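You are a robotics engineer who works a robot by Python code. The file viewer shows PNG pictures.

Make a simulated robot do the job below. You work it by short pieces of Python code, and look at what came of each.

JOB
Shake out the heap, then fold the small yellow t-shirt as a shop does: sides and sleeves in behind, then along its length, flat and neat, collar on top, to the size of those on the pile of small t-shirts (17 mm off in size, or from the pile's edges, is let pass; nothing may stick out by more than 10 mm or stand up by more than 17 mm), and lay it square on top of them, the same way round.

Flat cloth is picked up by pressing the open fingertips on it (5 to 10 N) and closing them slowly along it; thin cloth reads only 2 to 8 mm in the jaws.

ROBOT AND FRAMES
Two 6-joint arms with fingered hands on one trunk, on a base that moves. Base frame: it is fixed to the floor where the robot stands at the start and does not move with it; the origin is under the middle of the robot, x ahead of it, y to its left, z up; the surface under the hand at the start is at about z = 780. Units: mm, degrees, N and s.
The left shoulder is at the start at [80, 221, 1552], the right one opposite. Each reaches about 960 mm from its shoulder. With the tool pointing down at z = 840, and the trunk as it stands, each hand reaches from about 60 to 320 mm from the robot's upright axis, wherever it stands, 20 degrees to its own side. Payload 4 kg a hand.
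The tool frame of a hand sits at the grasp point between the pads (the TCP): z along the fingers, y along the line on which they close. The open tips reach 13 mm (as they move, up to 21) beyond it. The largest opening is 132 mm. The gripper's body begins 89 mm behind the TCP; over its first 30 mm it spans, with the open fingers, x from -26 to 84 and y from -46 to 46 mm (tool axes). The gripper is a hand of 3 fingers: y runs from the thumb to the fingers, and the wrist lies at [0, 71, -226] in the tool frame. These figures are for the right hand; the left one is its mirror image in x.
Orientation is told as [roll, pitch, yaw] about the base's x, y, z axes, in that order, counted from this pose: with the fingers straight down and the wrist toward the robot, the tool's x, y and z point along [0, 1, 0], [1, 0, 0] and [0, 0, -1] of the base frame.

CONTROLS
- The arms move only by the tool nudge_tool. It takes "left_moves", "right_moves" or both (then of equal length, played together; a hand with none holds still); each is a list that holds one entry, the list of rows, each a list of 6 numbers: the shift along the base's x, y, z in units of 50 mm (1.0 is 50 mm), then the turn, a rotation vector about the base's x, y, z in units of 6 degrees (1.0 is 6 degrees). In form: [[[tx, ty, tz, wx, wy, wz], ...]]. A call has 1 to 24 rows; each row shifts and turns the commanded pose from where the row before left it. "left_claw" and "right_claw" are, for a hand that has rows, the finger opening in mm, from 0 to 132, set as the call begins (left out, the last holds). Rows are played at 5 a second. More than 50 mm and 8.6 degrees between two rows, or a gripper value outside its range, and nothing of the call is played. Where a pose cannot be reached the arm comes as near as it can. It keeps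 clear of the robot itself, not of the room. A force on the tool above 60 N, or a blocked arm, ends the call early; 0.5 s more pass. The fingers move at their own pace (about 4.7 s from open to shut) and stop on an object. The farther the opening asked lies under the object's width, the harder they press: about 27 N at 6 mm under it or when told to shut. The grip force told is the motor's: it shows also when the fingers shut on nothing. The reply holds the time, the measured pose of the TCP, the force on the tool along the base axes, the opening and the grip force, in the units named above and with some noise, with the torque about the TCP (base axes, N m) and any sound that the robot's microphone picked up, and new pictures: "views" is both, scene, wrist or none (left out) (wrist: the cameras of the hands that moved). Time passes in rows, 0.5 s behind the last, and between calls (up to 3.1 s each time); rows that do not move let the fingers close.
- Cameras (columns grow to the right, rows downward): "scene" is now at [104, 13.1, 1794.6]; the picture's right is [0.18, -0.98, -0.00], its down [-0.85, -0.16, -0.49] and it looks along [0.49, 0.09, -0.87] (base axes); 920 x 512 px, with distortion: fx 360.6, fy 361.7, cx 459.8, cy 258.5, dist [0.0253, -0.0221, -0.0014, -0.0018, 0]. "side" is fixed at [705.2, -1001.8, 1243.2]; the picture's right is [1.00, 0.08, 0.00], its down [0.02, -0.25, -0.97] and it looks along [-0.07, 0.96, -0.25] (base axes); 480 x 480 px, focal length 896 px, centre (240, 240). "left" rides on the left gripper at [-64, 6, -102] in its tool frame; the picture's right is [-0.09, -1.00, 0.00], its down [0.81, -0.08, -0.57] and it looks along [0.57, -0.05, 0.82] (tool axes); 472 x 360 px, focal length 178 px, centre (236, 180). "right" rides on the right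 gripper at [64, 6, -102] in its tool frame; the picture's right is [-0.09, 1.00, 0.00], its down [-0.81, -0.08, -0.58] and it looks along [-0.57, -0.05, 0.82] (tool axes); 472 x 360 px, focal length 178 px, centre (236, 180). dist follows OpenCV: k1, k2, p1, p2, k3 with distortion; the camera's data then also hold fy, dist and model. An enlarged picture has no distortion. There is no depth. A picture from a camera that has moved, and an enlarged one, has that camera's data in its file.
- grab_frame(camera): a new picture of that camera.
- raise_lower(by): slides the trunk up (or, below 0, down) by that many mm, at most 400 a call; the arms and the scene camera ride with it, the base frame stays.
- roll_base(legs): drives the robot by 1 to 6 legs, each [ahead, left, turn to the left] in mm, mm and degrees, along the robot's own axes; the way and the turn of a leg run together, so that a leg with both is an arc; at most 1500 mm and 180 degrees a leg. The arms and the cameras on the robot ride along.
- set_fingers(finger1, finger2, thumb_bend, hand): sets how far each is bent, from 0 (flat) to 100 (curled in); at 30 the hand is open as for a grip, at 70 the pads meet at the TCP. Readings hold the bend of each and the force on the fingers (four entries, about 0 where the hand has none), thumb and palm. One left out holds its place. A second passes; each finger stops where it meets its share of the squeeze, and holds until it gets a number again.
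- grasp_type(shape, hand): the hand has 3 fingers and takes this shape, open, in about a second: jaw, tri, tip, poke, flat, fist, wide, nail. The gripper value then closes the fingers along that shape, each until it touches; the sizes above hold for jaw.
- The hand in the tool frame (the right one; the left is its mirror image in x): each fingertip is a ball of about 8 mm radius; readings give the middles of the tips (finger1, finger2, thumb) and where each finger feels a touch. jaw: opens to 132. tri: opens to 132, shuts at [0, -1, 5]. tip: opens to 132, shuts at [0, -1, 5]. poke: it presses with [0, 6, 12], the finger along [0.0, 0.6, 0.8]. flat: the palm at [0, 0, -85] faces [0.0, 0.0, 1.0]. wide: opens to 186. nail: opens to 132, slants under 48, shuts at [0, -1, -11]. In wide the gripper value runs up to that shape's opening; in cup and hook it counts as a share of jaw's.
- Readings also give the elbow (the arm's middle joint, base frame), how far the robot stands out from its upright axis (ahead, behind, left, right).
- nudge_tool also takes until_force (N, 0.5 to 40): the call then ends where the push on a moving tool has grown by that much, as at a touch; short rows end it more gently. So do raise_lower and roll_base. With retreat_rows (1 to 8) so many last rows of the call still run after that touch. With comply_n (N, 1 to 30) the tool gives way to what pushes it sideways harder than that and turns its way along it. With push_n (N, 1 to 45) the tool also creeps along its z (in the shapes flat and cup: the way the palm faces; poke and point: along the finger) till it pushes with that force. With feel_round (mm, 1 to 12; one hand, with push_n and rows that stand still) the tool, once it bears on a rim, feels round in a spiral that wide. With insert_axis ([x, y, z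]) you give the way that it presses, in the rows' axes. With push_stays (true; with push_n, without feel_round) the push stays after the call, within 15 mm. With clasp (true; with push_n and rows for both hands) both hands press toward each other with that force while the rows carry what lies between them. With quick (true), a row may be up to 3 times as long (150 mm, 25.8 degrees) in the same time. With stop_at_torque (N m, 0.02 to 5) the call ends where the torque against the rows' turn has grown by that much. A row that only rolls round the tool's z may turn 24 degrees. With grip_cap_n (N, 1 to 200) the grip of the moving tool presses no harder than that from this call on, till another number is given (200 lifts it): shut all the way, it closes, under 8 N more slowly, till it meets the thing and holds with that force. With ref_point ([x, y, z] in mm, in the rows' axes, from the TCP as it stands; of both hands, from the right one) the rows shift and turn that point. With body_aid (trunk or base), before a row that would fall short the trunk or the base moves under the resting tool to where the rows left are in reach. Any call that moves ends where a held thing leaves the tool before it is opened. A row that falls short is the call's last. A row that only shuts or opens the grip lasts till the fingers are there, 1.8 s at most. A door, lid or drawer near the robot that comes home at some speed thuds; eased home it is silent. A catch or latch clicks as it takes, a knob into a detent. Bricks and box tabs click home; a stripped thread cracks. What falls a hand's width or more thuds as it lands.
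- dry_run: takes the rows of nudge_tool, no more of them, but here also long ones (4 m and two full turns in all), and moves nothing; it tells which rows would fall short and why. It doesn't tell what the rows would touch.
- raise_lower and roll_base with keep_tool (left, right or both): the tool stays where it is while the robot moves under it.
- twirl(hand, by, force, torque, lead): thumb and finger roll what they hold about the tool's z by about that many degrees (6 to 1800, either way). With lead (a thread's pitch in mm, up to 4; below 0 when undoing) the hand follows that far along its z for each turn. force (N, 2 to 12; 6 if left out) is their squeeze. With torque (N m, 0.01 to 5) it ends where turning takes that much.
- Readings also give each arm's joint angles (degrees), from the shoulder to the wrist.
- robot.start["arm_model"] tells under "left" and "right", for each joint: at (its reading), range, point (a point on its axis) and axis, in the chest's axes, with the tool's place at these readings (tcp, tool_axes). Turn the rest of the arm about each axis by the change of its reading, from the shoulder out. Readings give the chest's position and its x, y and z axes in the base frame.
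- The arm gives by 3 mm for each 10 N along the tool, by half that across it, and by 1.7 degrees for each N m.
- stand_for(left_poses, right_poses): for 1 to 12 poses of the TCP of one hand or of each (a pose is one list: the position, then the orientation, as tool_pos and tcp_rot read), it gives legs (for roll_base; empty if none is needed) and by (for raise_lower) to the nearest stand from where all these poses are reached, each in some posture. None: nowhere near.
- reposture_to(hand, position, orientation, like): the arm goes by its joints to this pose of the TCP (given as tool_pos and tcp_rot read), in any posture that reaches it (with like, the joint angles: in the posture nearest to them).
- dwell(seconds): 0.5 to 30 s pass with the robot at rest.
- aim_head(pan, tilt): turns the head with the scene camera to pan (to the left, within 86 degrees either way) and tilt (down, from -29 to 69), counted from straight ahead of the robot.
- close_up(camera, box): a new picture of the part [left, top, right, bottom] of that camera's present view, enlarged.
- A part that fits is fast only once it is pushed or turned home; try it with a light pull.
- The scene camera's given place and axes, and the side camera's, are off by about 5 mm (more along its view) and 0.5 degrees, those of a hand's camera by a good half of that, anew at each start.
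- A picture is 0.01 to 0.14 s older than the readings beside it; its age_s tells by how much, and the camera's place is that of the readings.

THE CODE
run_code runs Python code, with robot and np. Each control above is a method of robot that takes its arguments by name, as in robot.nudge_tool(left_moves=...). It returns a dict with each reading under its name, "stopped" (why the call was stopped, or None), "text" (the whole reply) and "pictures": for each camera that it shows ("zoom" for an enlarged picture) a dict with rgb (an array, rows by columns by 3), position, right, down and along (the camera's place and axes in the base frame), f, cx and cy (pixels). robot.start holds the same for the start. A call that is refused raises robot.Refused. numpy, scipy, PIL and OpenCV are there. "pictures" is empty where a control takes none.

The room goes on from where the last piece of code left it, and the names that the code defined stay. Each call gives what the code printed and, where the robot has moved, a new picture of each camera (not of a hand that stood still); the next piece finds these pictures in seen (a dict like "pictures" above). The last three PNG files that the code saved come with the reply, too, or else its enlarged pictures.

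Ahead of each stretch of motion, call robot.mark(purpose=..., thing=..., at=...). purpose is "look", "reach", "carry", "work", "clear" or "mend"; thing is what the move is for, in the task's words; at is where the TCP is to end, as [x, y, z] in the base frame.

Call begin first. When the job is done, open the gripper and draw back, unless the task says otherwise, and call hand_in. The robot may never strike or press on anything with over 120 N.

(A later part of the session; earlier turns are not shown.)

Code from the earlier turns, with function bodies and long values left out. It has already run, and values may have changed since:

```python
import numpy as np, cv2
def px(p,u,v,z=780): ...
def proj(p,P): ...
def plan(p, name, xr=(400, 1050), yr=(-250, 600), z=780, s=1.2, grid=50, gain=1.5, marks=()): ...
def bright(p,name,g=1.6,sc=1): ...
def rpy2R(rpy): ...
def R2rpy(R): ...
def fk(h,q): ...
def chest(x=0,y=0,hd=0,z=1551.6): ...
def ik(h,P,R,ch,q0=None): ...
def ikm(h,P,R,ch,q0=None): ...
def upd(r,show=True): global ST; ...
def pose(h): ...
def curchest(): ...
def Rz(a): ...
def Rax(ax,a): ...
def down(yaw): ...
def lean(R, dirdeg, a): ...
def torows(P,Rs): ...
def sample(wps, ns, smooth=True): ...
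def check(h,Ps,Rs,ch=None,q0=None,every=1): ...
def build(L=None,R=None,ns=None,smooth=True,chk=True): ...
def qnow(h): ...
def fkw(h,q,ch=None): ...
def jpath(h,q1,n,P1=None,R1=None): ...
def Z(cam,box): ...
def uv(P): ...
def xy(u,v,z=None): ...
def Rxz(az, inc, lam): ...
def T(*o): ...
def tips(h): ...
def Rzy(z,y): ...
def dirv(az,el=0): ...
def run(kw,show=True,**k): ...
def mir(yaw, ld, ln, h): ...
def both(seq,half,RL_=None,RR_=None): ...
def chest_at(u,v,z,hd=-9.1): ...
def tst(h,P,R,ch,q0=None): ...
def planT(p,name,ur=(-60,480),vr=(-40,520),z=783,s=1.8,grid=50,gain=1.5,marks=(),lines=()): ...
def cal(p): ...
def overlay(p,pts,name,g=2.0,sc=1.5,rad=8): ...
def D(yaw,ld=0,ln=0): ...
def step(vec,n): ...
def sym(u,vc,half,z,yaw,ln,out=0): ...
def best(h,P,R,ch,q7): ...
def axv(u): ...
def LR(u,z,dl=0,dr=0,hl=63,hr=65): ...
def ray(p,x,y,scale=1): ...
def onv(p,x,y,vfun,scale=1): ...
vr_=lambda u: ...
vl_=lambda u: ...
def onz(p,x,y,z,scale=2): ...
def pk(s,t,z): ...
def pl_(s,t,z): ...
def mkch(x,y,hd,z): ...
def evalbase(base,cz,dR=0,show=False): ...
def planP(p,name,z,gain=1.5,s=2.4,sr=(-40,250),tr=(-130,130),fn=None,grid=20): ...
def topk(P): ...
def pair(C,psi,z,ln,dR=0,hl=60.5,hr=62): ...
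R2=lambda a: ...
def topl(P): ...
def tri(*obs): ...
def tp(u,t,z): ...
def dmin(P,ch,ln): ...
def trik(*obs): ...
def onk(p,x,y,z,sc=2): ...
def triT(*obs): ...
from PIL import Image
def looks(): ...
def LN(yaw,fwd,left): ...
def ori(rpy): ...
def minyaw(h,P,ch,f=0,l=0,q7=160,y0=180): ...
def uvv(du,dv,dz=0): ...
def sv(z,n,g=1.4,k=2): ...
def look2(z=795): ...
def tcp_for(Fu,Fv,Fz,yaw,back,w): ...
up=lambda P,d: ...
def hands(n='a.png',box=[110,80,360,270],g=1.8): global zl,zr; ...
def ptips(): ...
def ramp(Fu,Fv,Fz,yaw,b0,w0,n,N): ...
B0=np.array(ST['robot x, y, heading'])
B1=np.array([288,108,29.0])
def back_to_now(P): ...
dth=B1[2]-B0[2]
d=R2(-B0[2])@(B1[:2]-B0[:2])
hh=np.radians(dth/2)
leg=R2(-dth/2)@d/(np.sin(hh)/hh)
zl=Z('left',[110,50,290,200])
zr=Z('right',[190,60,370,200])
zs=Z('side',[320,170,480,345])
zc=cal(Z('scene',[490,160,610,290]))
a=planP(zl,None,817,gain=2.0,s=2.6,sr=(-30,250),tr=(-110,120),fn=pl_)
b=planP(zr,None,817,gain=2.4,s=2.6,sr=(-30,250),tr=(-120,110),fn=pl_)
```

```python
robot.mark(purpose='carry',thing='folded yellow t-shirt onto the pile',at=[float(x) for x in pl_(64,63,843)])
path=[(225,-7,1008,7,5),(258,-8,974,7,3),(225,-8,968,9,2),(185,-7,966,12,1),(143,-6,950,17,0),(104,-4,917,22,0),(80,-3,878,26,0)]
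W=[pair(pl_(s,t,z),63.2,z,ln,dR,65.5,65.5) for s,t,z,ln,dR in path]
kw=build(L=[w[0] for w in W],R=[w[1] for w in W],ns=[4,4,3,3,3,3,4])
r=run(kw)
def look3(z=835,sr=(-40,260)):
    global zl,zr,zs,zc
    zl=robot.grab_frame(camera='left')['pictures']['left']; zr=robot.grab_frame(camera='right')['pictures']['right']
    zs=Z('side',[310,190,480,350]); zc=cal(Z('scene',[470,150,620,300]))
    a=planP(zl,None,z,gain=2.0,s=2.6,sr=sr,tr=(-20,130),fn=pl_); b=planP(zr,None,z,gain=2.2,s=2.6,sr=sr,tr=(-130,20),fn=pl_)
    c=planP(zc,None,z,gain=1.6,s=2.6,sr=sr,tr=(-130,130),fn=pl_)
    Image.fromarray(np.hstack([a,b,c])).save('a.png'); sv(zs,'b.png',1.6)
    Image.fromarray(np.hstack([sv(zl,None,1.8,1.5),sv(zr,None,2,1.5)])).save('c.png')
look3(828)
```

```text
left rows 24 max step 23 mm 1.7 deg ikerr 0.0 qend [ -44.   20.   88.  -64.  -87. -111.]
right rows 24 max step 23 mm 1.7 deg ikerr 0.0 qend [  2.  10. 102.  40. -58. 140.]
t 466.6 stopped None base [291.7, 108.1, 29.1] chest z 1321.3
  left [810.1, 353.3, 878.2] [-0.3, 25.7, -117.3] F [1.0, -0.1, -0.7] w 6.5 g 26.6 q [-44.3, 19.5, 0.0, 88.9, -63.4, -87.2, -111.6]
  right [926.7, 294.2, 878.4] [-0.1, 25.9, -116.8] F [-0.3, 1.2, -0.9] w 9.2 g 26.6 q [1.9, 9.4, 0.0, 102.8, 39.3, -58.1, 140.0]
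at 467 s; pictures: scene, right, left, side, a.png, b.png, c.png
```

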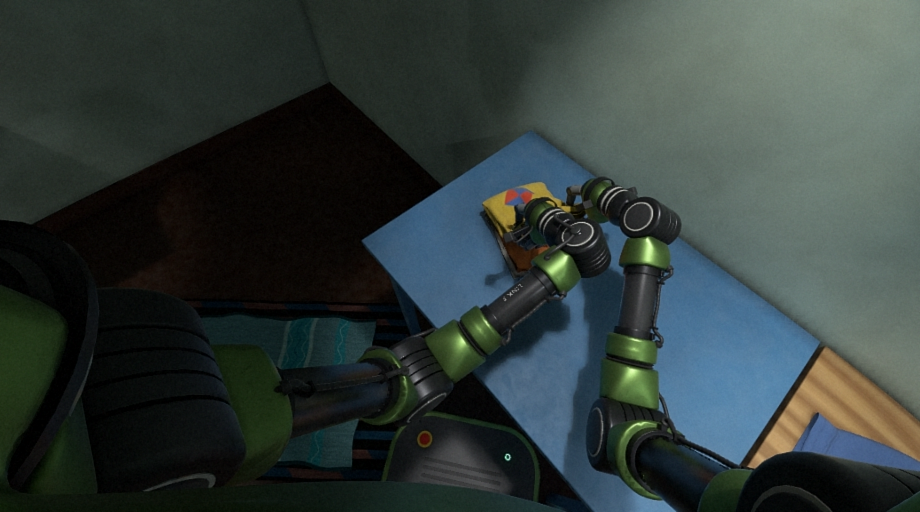

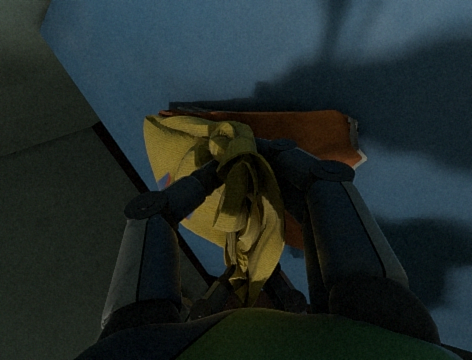

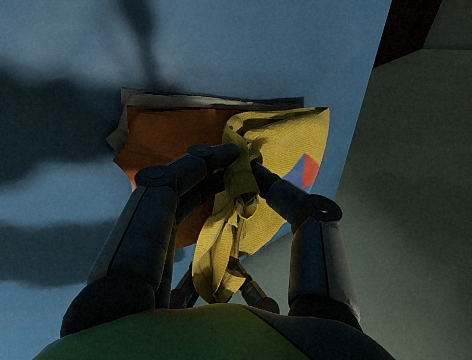

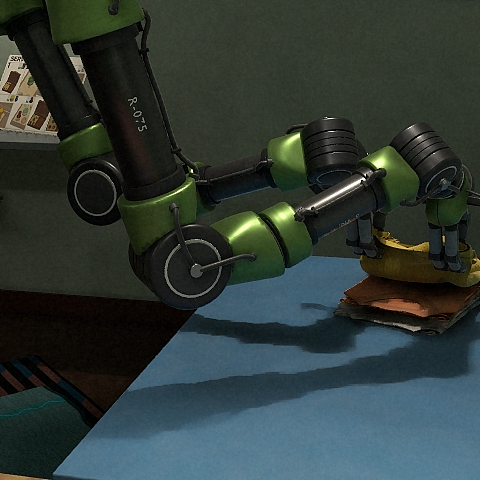

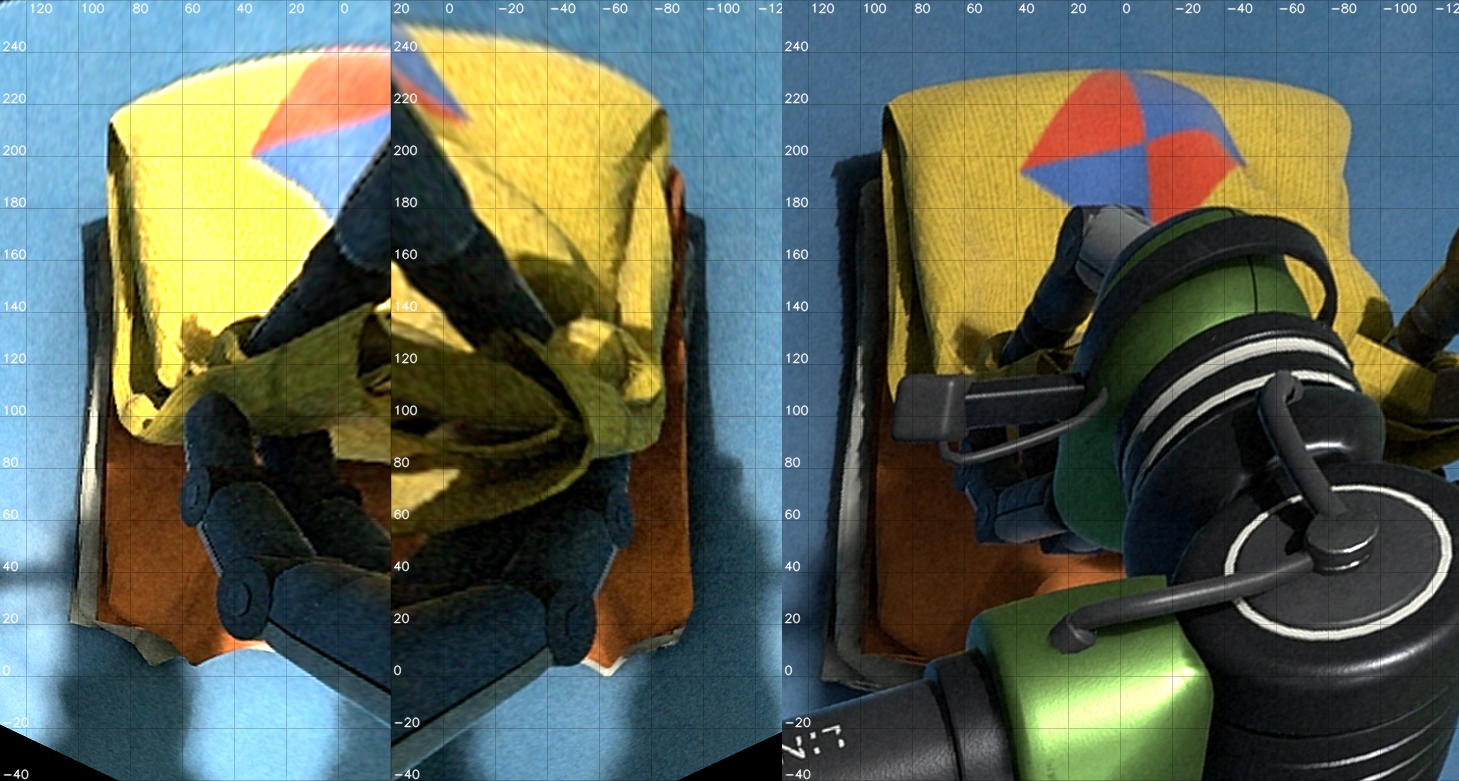

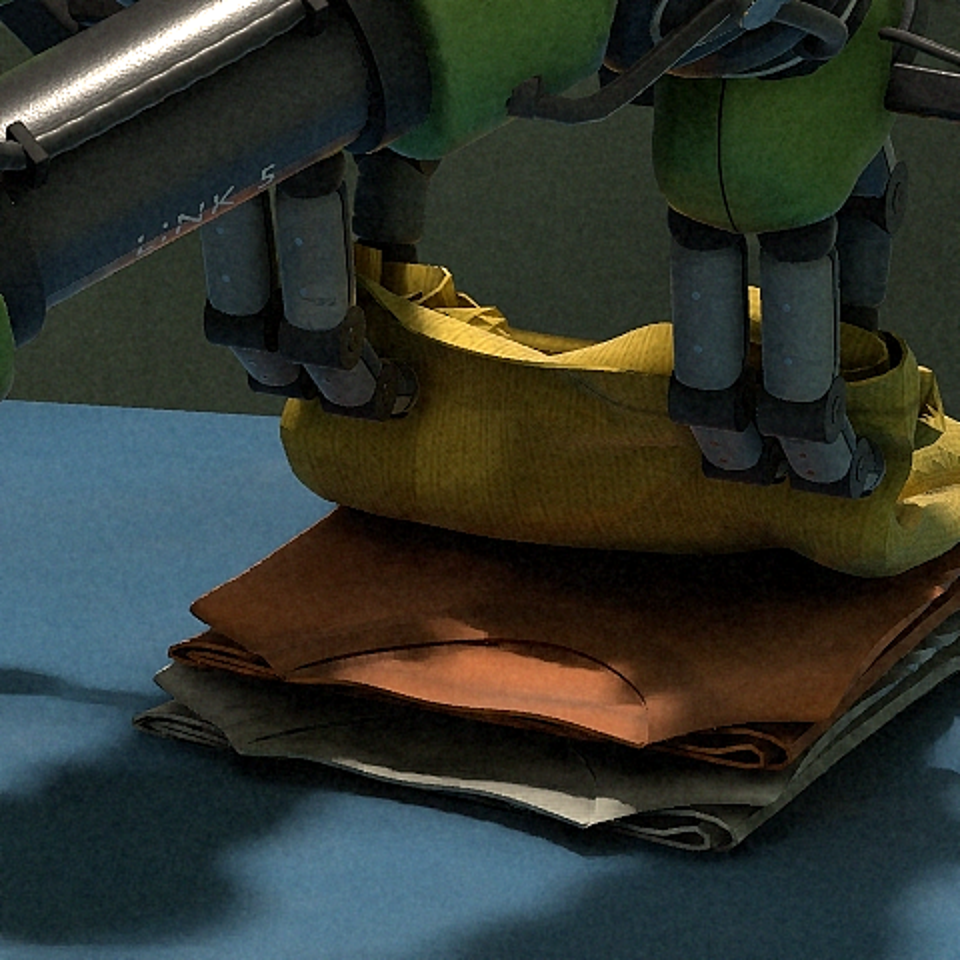

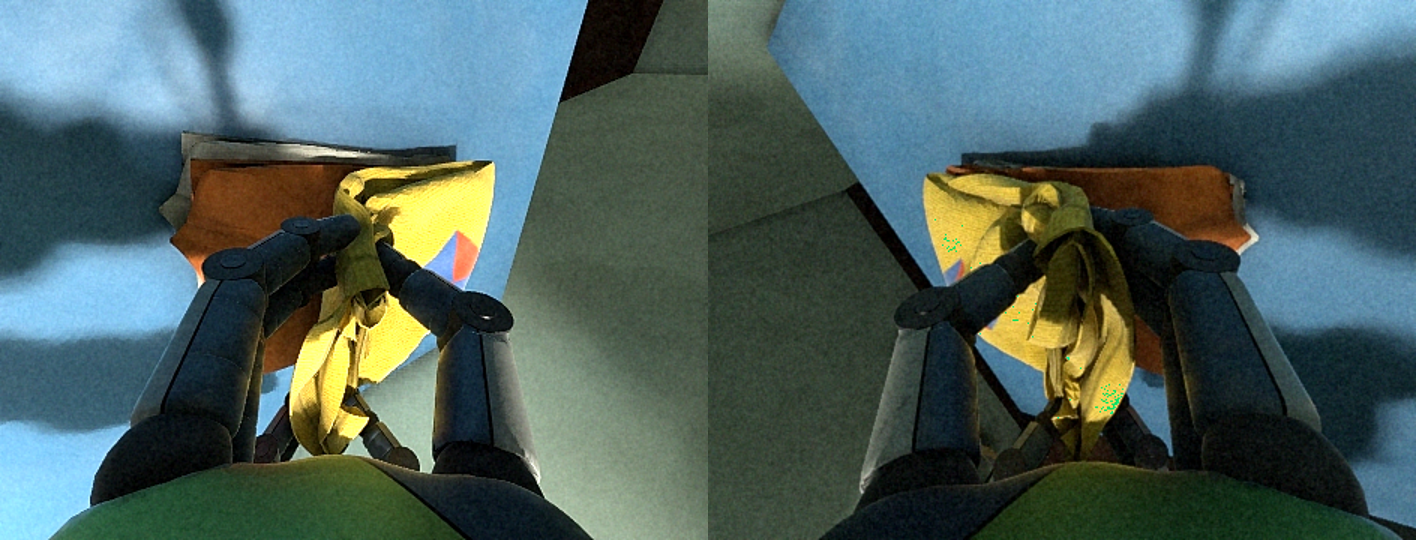

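```python
path=[(70,-2.5,860,28),(64,-2.5,845,30)]
W=[pair(pl_(s,t,z),63.2,z,ln,0,66,66) for s,t,z,ln in path]
r=run(build(L=[w[0] for w in W],R=[w[1] for w in W],ns=[3,3]))
look3(828)
for h in('left','right'): print([topl(t).tolist() for t in tips(h)])
```

```text
left rows 6 max step 7 mm 0.8 deg ikerr 0.0 qend [ -47.   18.   83.  -69.  -86. -103.]
right rows 6 max step 7 mm 0.7 deg ikerr 0.0 qend [  4.   5. 100.  48. -52. 130.]
t 469.0 stopped None base [291.7, 108.1, 29.1] chest z 1321.4
  left [801.1, 339.9, 845.5] [0.2, 30.3, -116.7] F [1.6, -1.3, 1.4] w 6.5 g 27.1 q [-47.5, 17.3, 0.0, 84.1, -69.0, -86.1, -103.4]
  right [918.8, 281.1, 845.3] [0.3, 30.0, -116.6] F [-0.7, 1.4, 0.9] w 9.2 g 27.0 q [3.9, 4.6, 0.0, 101.0, 47.7, -51.6, 130.4]
[[63.2, 76.0, 841.0], [59.5, 52.5, 838.9], [75.1, 64.2, 849.6]]
[[58.6, -79.4, 837.0], [58.2, -56.1, 837.9], [75.3, -67.3, 849.7]]
at 470 s; pictures: scene, right, left, side, a.png, b.png, c.png
```

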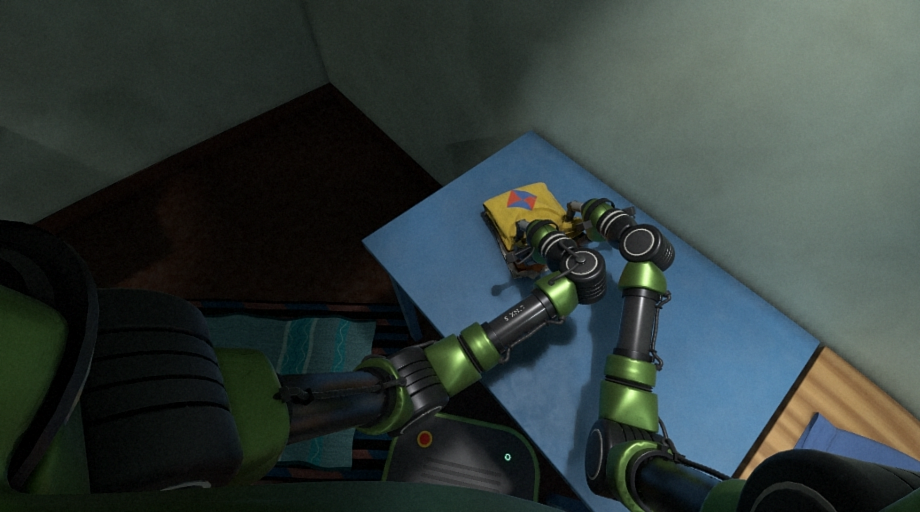

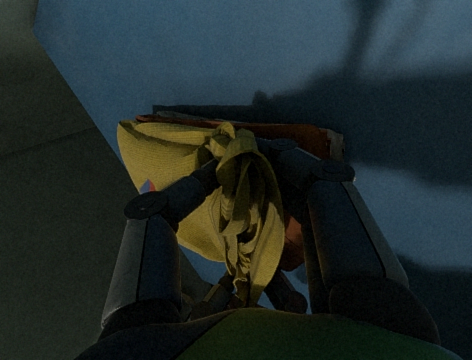

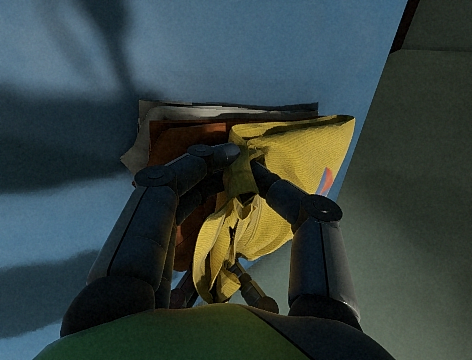

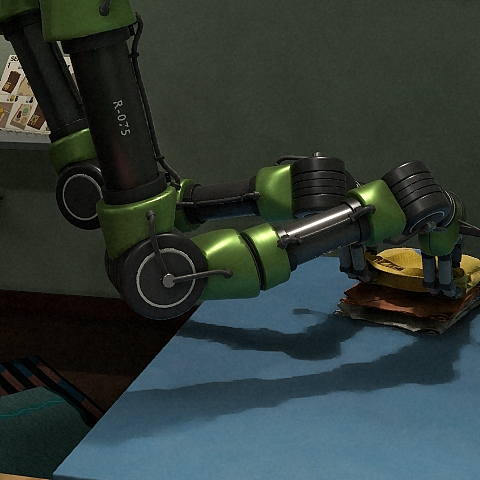

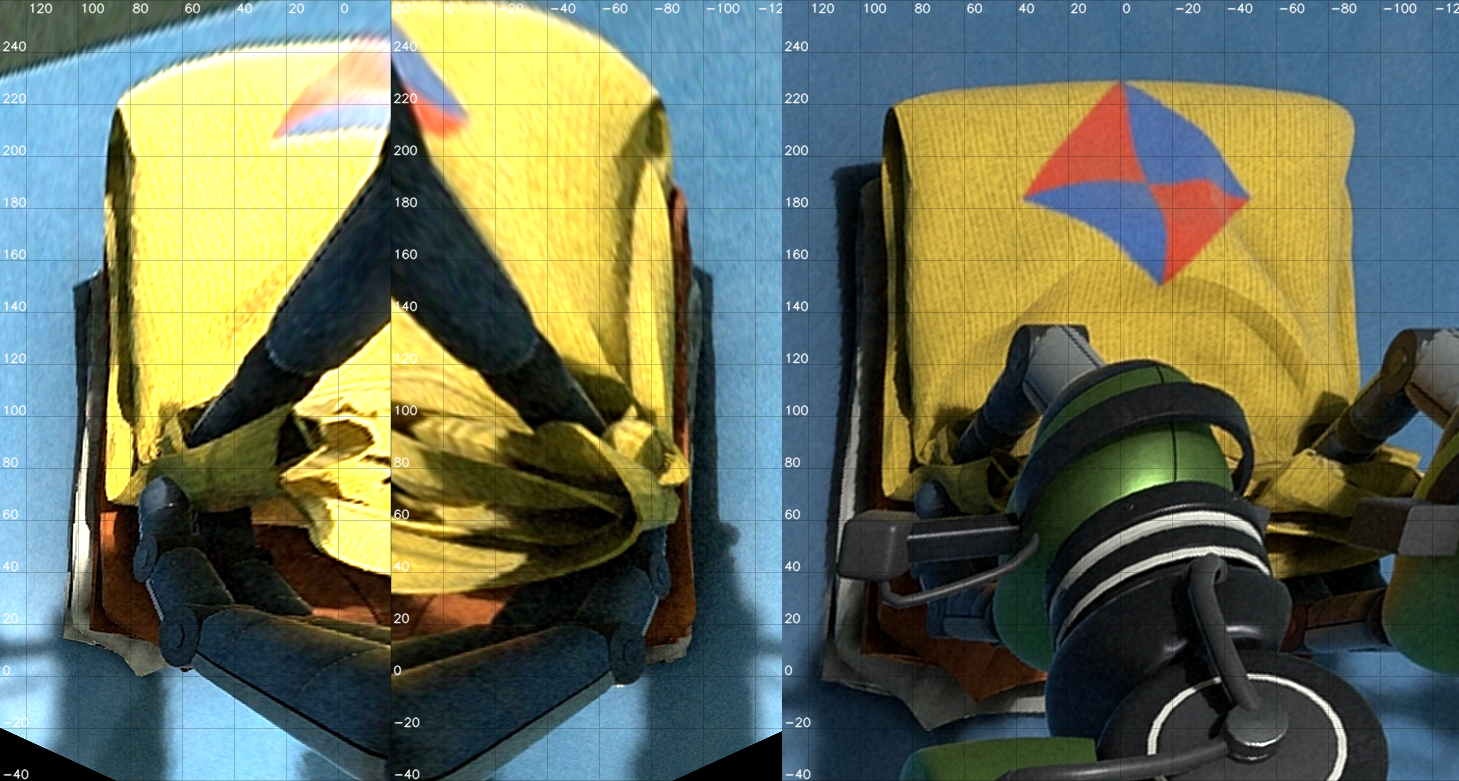

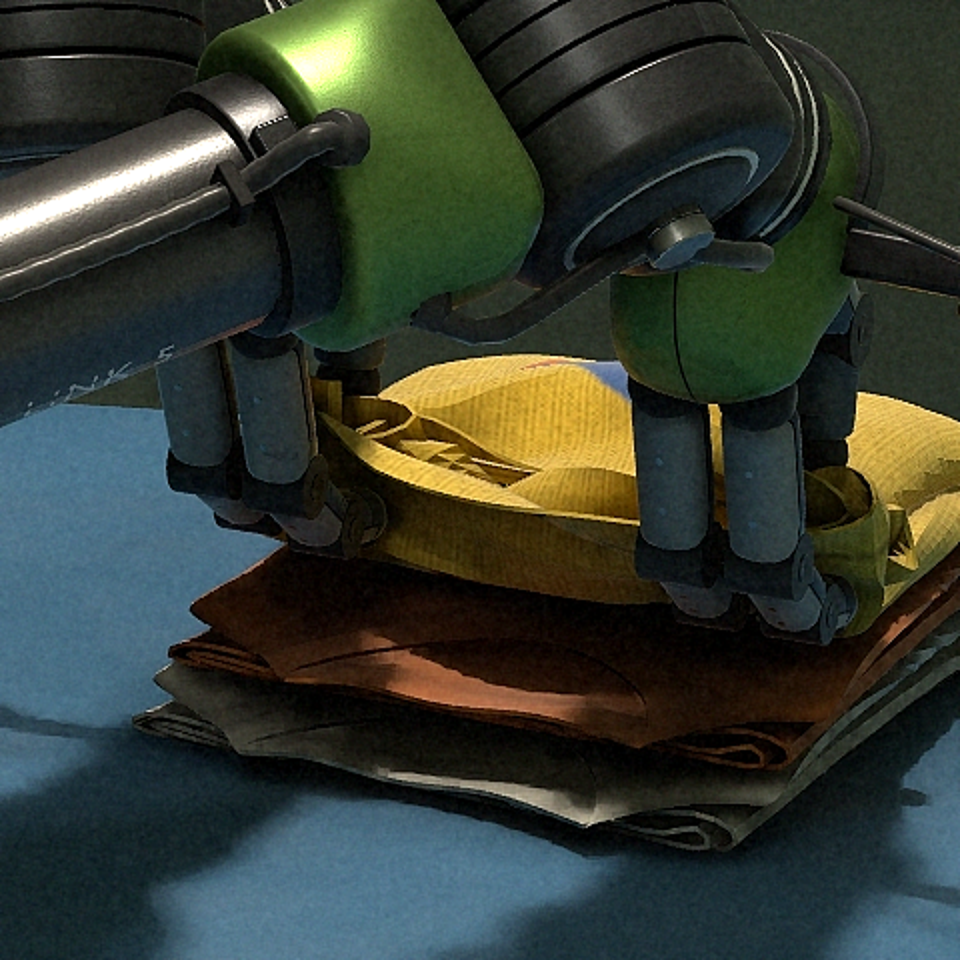

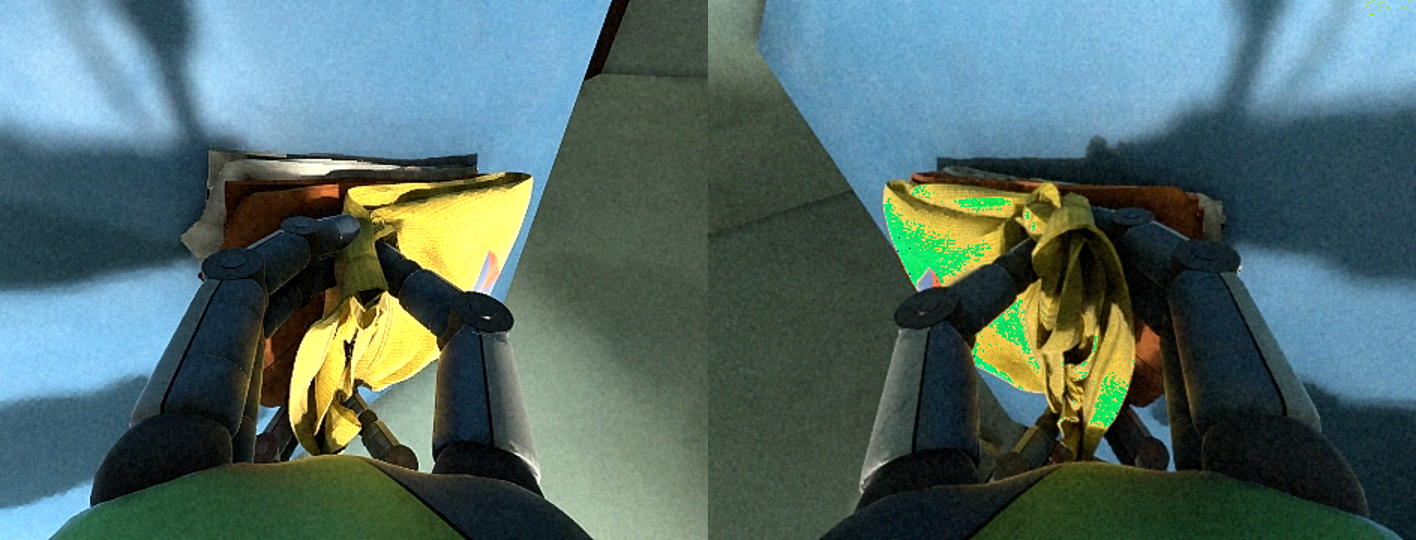

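```python
robot.mark(purpose='clear',thing='open end of the folded yellow t-shirt',at=[float(x) for x in pl_(52,64,858)])
path=[(59,-2.5,850,22),(52,-2.5,856,8),(46,-2.5,862,-3)]
W=[pair(pl_(s,t,z),63.2,z,ln,0,66,66) for s,t,z,ln in path]
r=run(build(L=[w[0] for w in W],R=[w[1] for w in W],ns=[3,3,4]),left_claw=60,right_claw=60)
def sv(z,n,g=1.4,k=2): 
    im=np.clip(z['rgb'].astype(float)*g,0,255).astype(np.uint8); im=Image.fromarray(im).resize((int(im.shape[1]*k),int(im.shape[0]*k)),Image.BICUBIC); 
    if n: im.save(n)
    return np.array(im)
look3(835)
hands('c.png',[110,90,370,320],2.0)
for h in('left','right'): print([topl(t).tolist() for t in tips(h)])
```

```text
left rows 10 max step 3 mm 4.7 deg ikerr 0.0 qend [ -36.   24.   88.  -35.  -97. -119.]
right rows 10 max step 3 mm 4.7 deg ikerr 0.0 qend [ -3.  20.  94.  18. -82. 152.]
t 473.0 stopped None base [291.7, 108.1, 29.1] chest z 1321.3
  left [794.0, 325.0, 861.9] [-0.3, -3.0, -116.6] F [-0.1, -0.2, -0.9] w 41.1 g 0.0 q [-36.6, 23.8, 0.0, 89.2, -35.2, -97.7, -118.7]
  right [912.4, 265.5, 862.4] [-0.2, -2.8, -117.2] F [0.1, -0.2, -0.3] w 49.0 g 0.0 q [-2.9, 19.7, 0.0, 95.5, 18.3, -82.5, 152.1]
[[21.1, 75.4, 858.5], [19.2, 52.2, 857.9], [77.8, 63.3, 855.9]]
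[[14.7, -80.9, 858.8], [15.2, -56.3, 858.7], [81.1, -68.6, 856.7]]
at 473 s; pictures: scene, right, left, side, a.png, b.png, c.png
```

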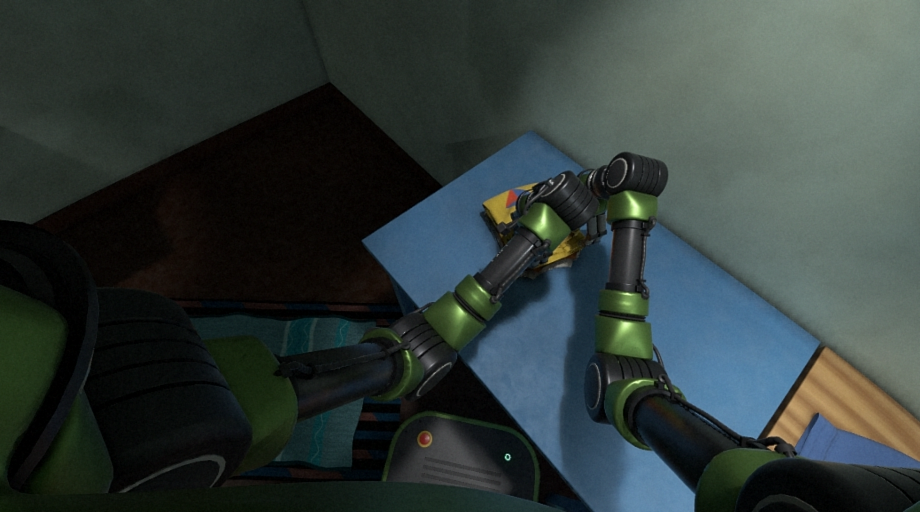

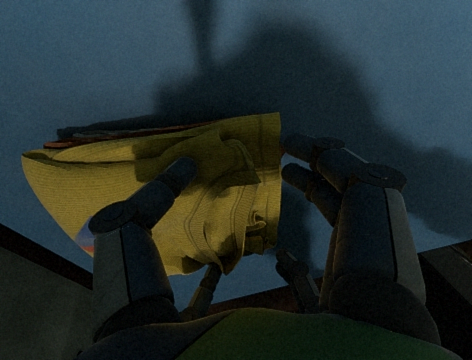

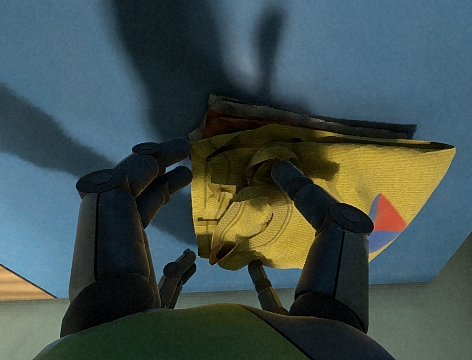

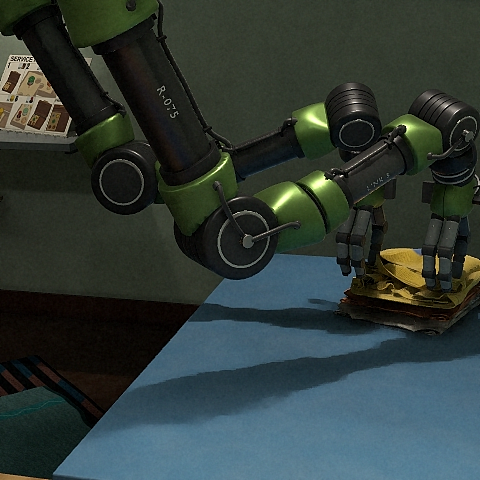

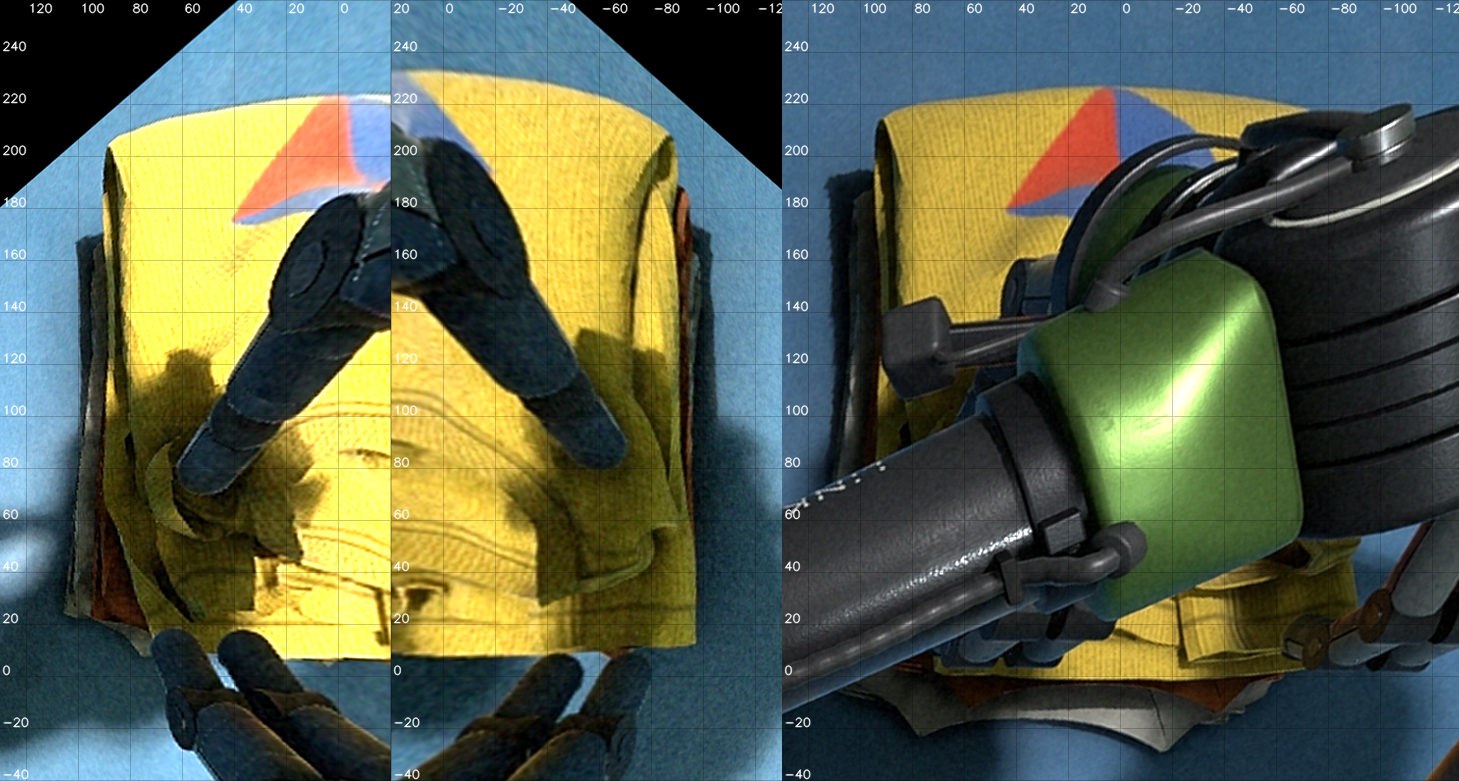

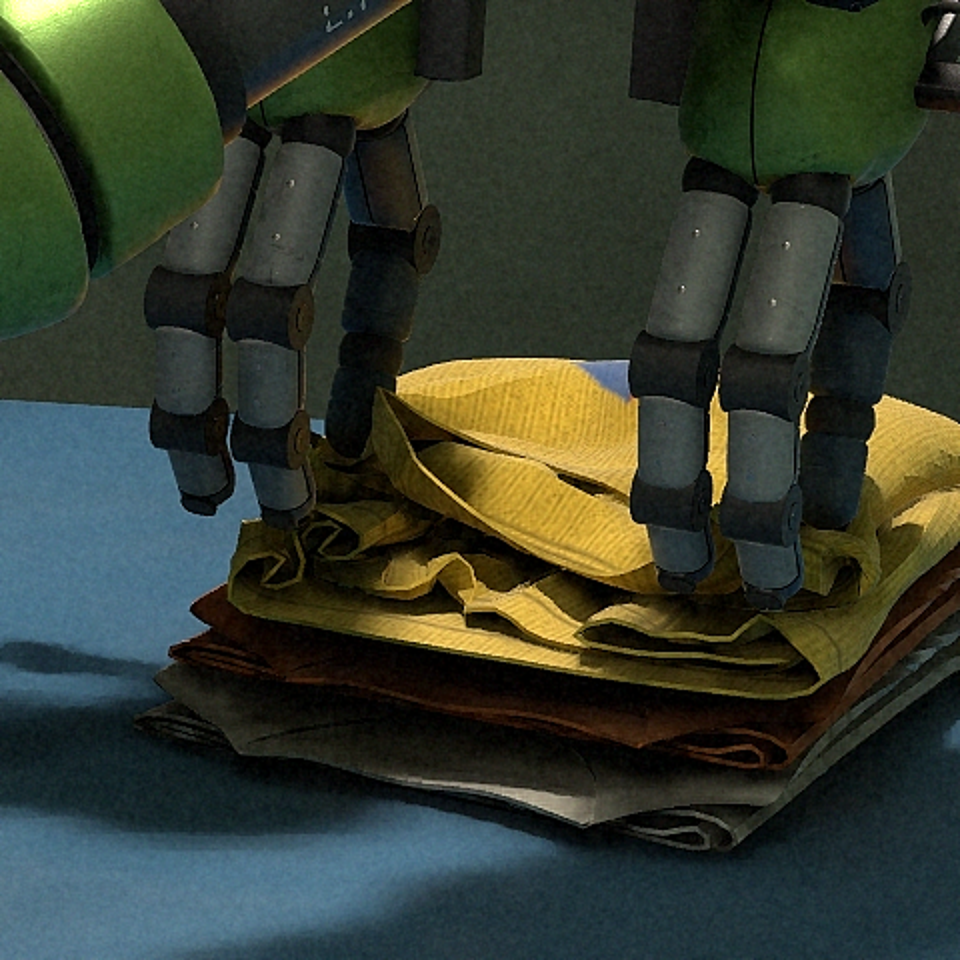

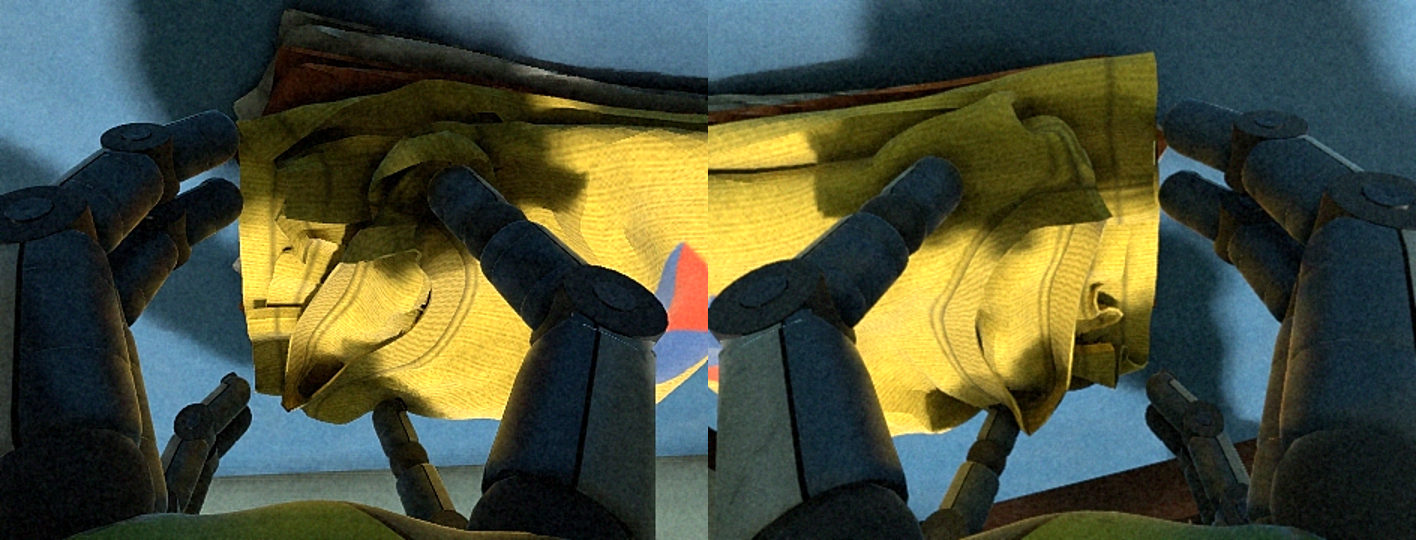

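```python
robot.mark(purpose='work',thing='collar of the folded yellow t-shirt',at=[float(x) for x in pl_(5,66,855)])
def thumb_pose(s,t,z,ln,w,yaw=0):
    R=lean(down(63.2+180+yaw),63.2+yaw,ln); return pl_(s,t,z)-R@np.array([0,-(w/2+8),4.0]),R
w=56
Lw=[thumb_pose(88,63,849,-11,w),thumb_pose(84,63,842,-14,w),thumb_pose(32,67,841,-14,w)]
Rw=[thumb_pose(88,-66,849,-11,w),thumb_pose(84,-66,842,-14,w),thumb_pose(46,-69,841,-14,w)]
r=run(build(L=Lw,R=Rw,ns=[3,2,9]),left_claw=w,right_claw=w)
look3(835)
hands('c.png',[130,70,430,320],1.8)
for h in('left','right'): print([topl(t).tolist() for t in tips(h)])
```

```text
left rows 14 max step 9 mm 2.7 deg ikerr 0.0 qend [ -37.   23.   89.  -25. -102. -117.]
right rows 14 max step 6 mm 2.7 deg ikerr 0.0 qend [ -4.  22.  92.  13. -91. 152.]
t 476.8 stopped None base [291.7, 108.1, 29.1] chest z 1321.3
  left [768.8, 283.7, 853.2] [0.1, -13.7, -116.5] F [0.1, 0.0, 0.8] w 56.3 g 0.0 q [-36.9, 22.8, 0.0, 90.5, -25.6, -102.8, -116.6]
  right [896.7, 234.2, 853.7] [0.2, -14.0, -116.7] F [0.6, 0.9, 1.0] w 55.4 g 0.2 q [-3.6, 21.0, 0.0, 93.4, 12.8, -91.4, 152.1]
[[-37.9, 78.7, 856.2], [-37.2, 54.7, 856.8], [33.3, 67.8, 841.3]]
[[-23.0, -81.4, 857.1], [-24.8, -56.4, 857.9], [45.9, -68.7, 840.8]]
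at 477 s; pictures: scene, right, left, side, a.png, b.png, c.png
```

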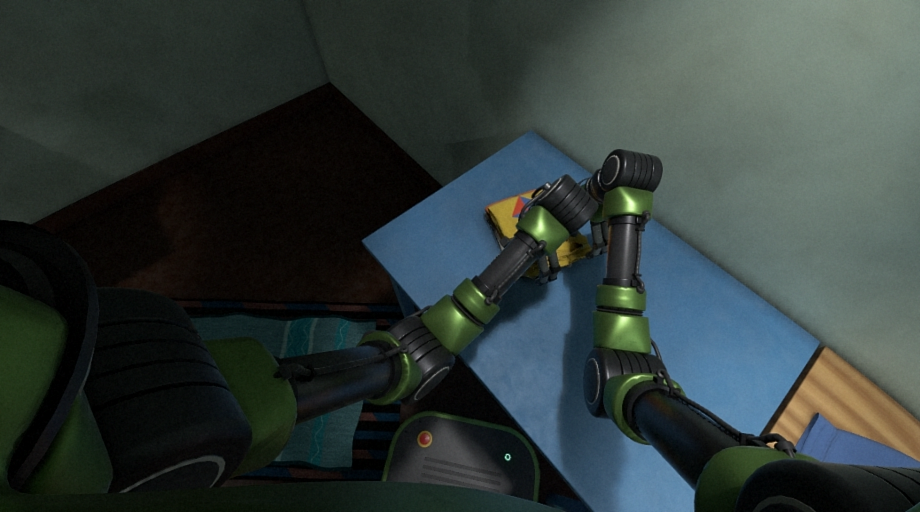

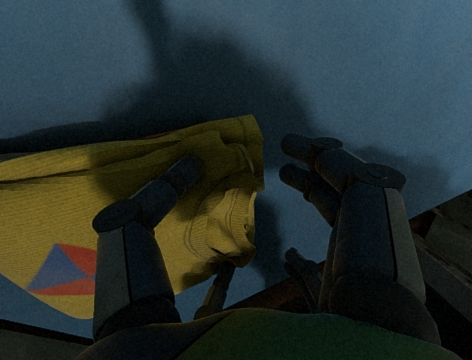

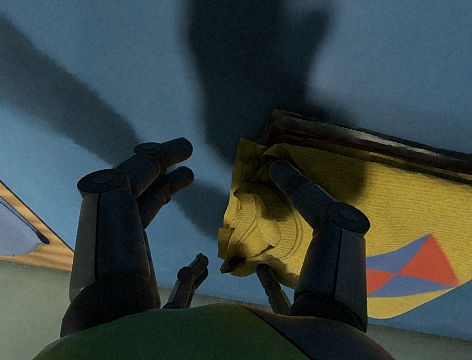

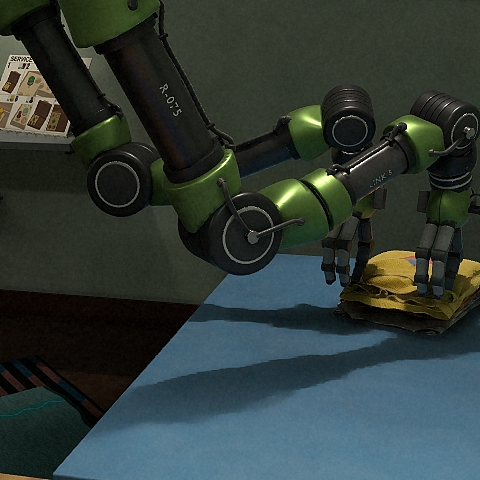

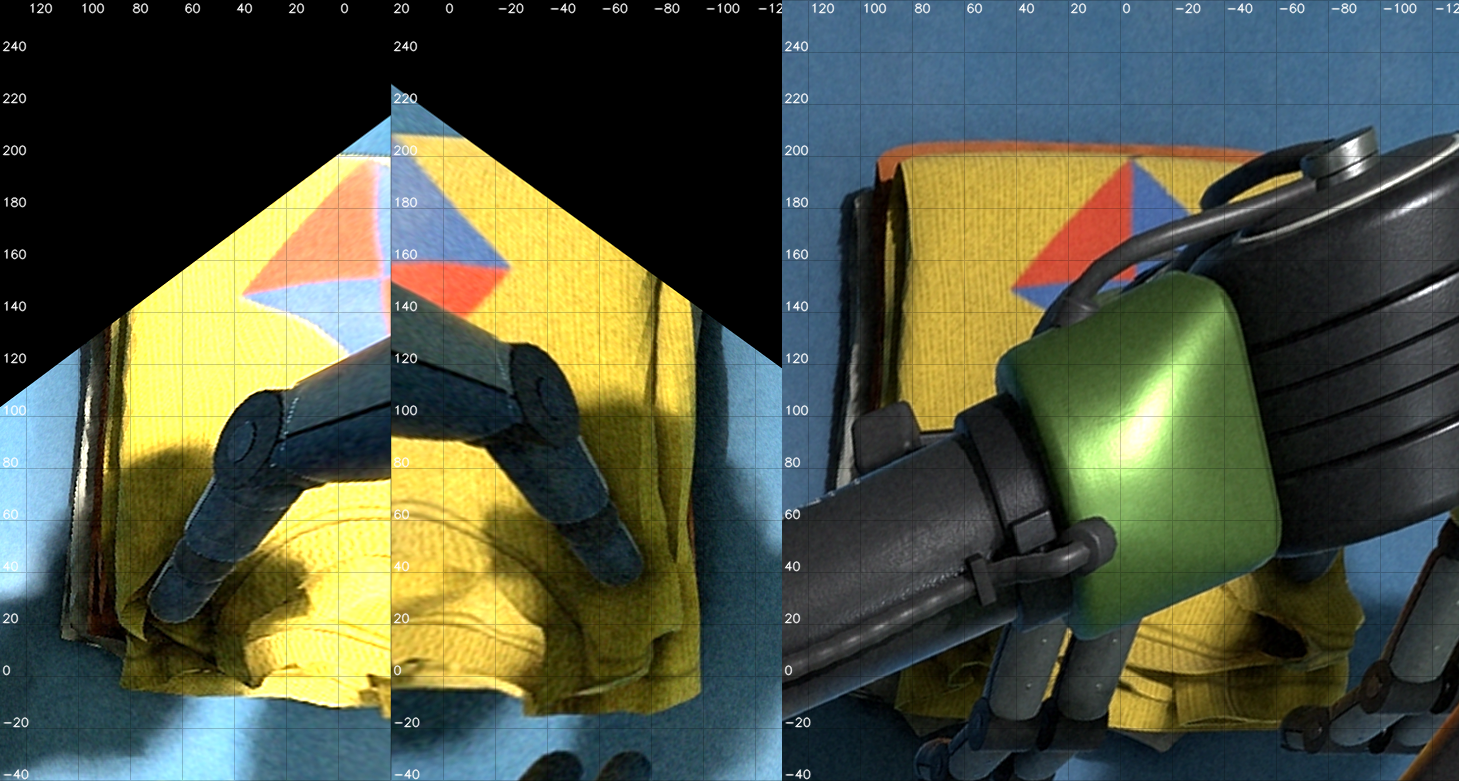

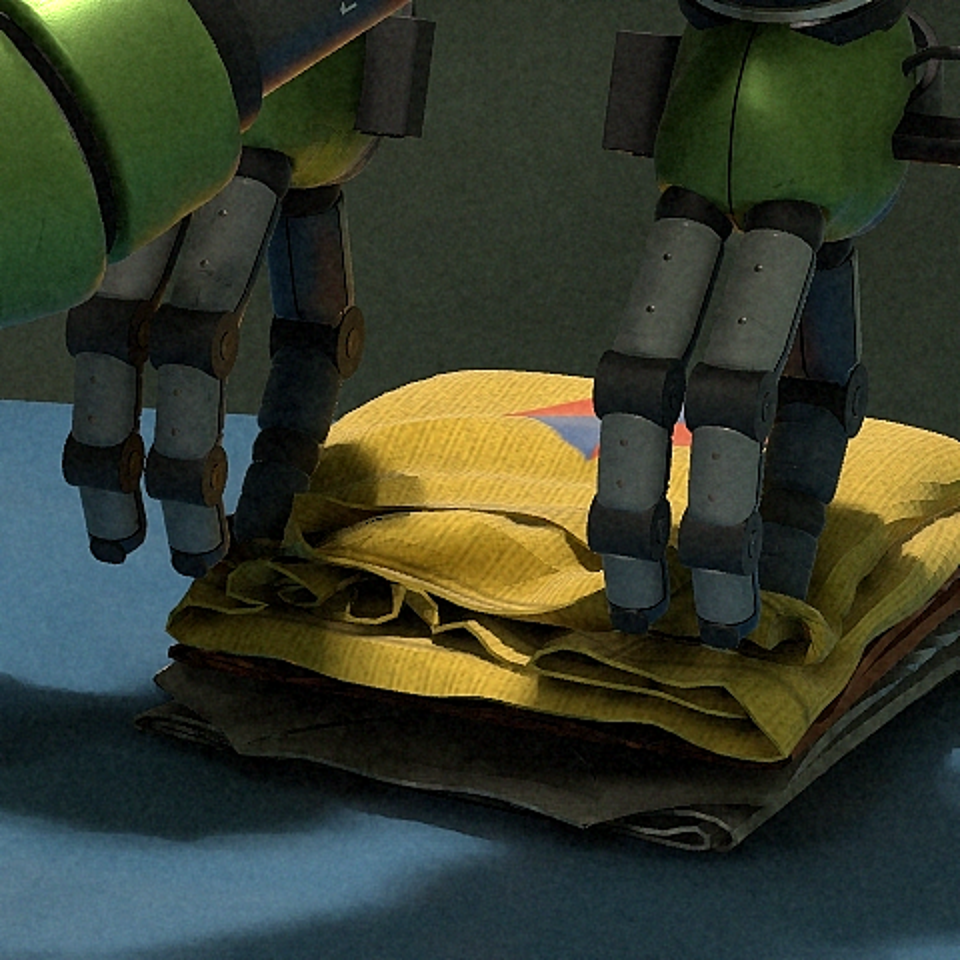

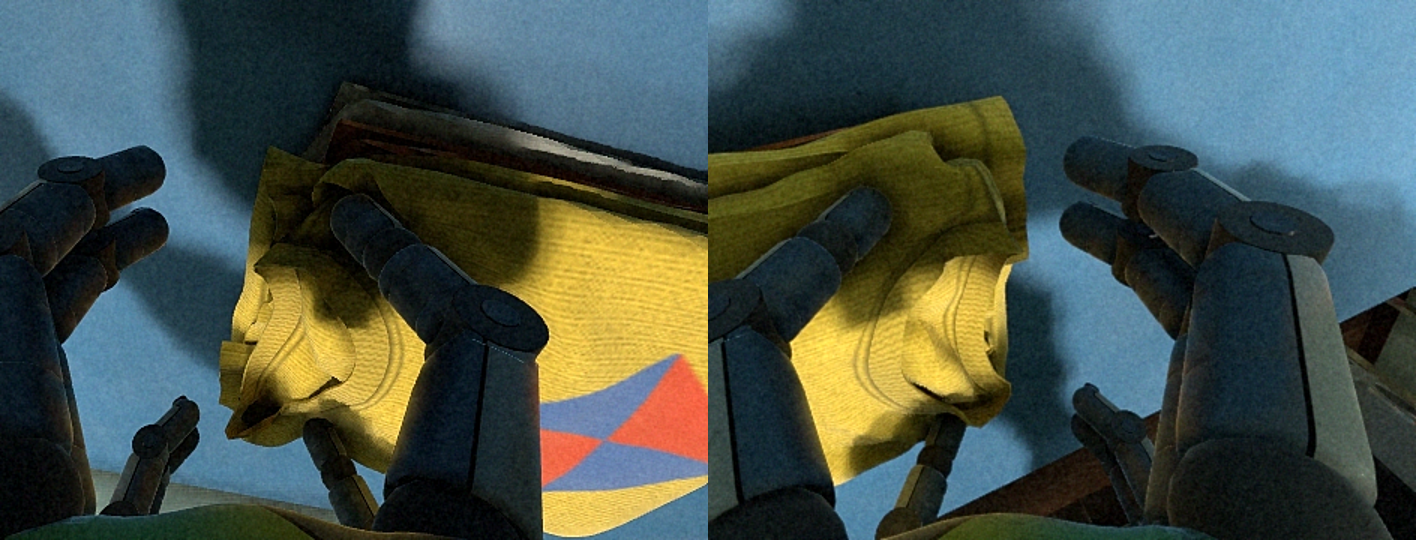

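```python
robot.mark(purpose='mend',thing='folded yellow t-shirt on the pile',at=[float(x) for x in pl_(110,75,915)])
W=[pair(pl_(s,t,z),63.2,z,ln,0,h,h) for s,t,z,ln,h in [(6,-1,885,-10,69),(50,-2,912,0,74),(100,-2,918,8,78)]]
r=run(build(L=[w[0] for w in W],R=[w[1] for w in W],ns=[4,4,4]))
look3(838,(-50,250))
hands('c.png',[90,60,390,290],1.7)
```

```text
left rows 12 max step 15 mm 2.5 deg ikerr 0.0 qend [ -35.   25.   94.  -44.  -95. -125.]
right rows 12 max step 16 mm 2.5 deg ikerr 0.0 qend [ -3.  25.  95.  24. -77. 152.]
t 480.1 stopped None base [291.7, 108.1, 29.1] chest z 1321.3
  left [807.1, 377.4, 918.0] [-0.1, 7.8, -116.9] F [-0.5, -0.7, -0.9] w 56.1 g 0.1 q [-35.0, 24.7, 0.0, 95.1, -44.1, -95.9, -125.4]
  right [946.0, 308.1, 916.9] [0.0, 7.8, -116.6] F [0.2, 0.0, -0.4] w 56.3 g 0.1 q [-2.6, 24.2, 0.0, 95.8, 23.6, -77.8, 152.0]
at 480 s; pictures: scene, right, left, side, a.png, b.png, c.png
```

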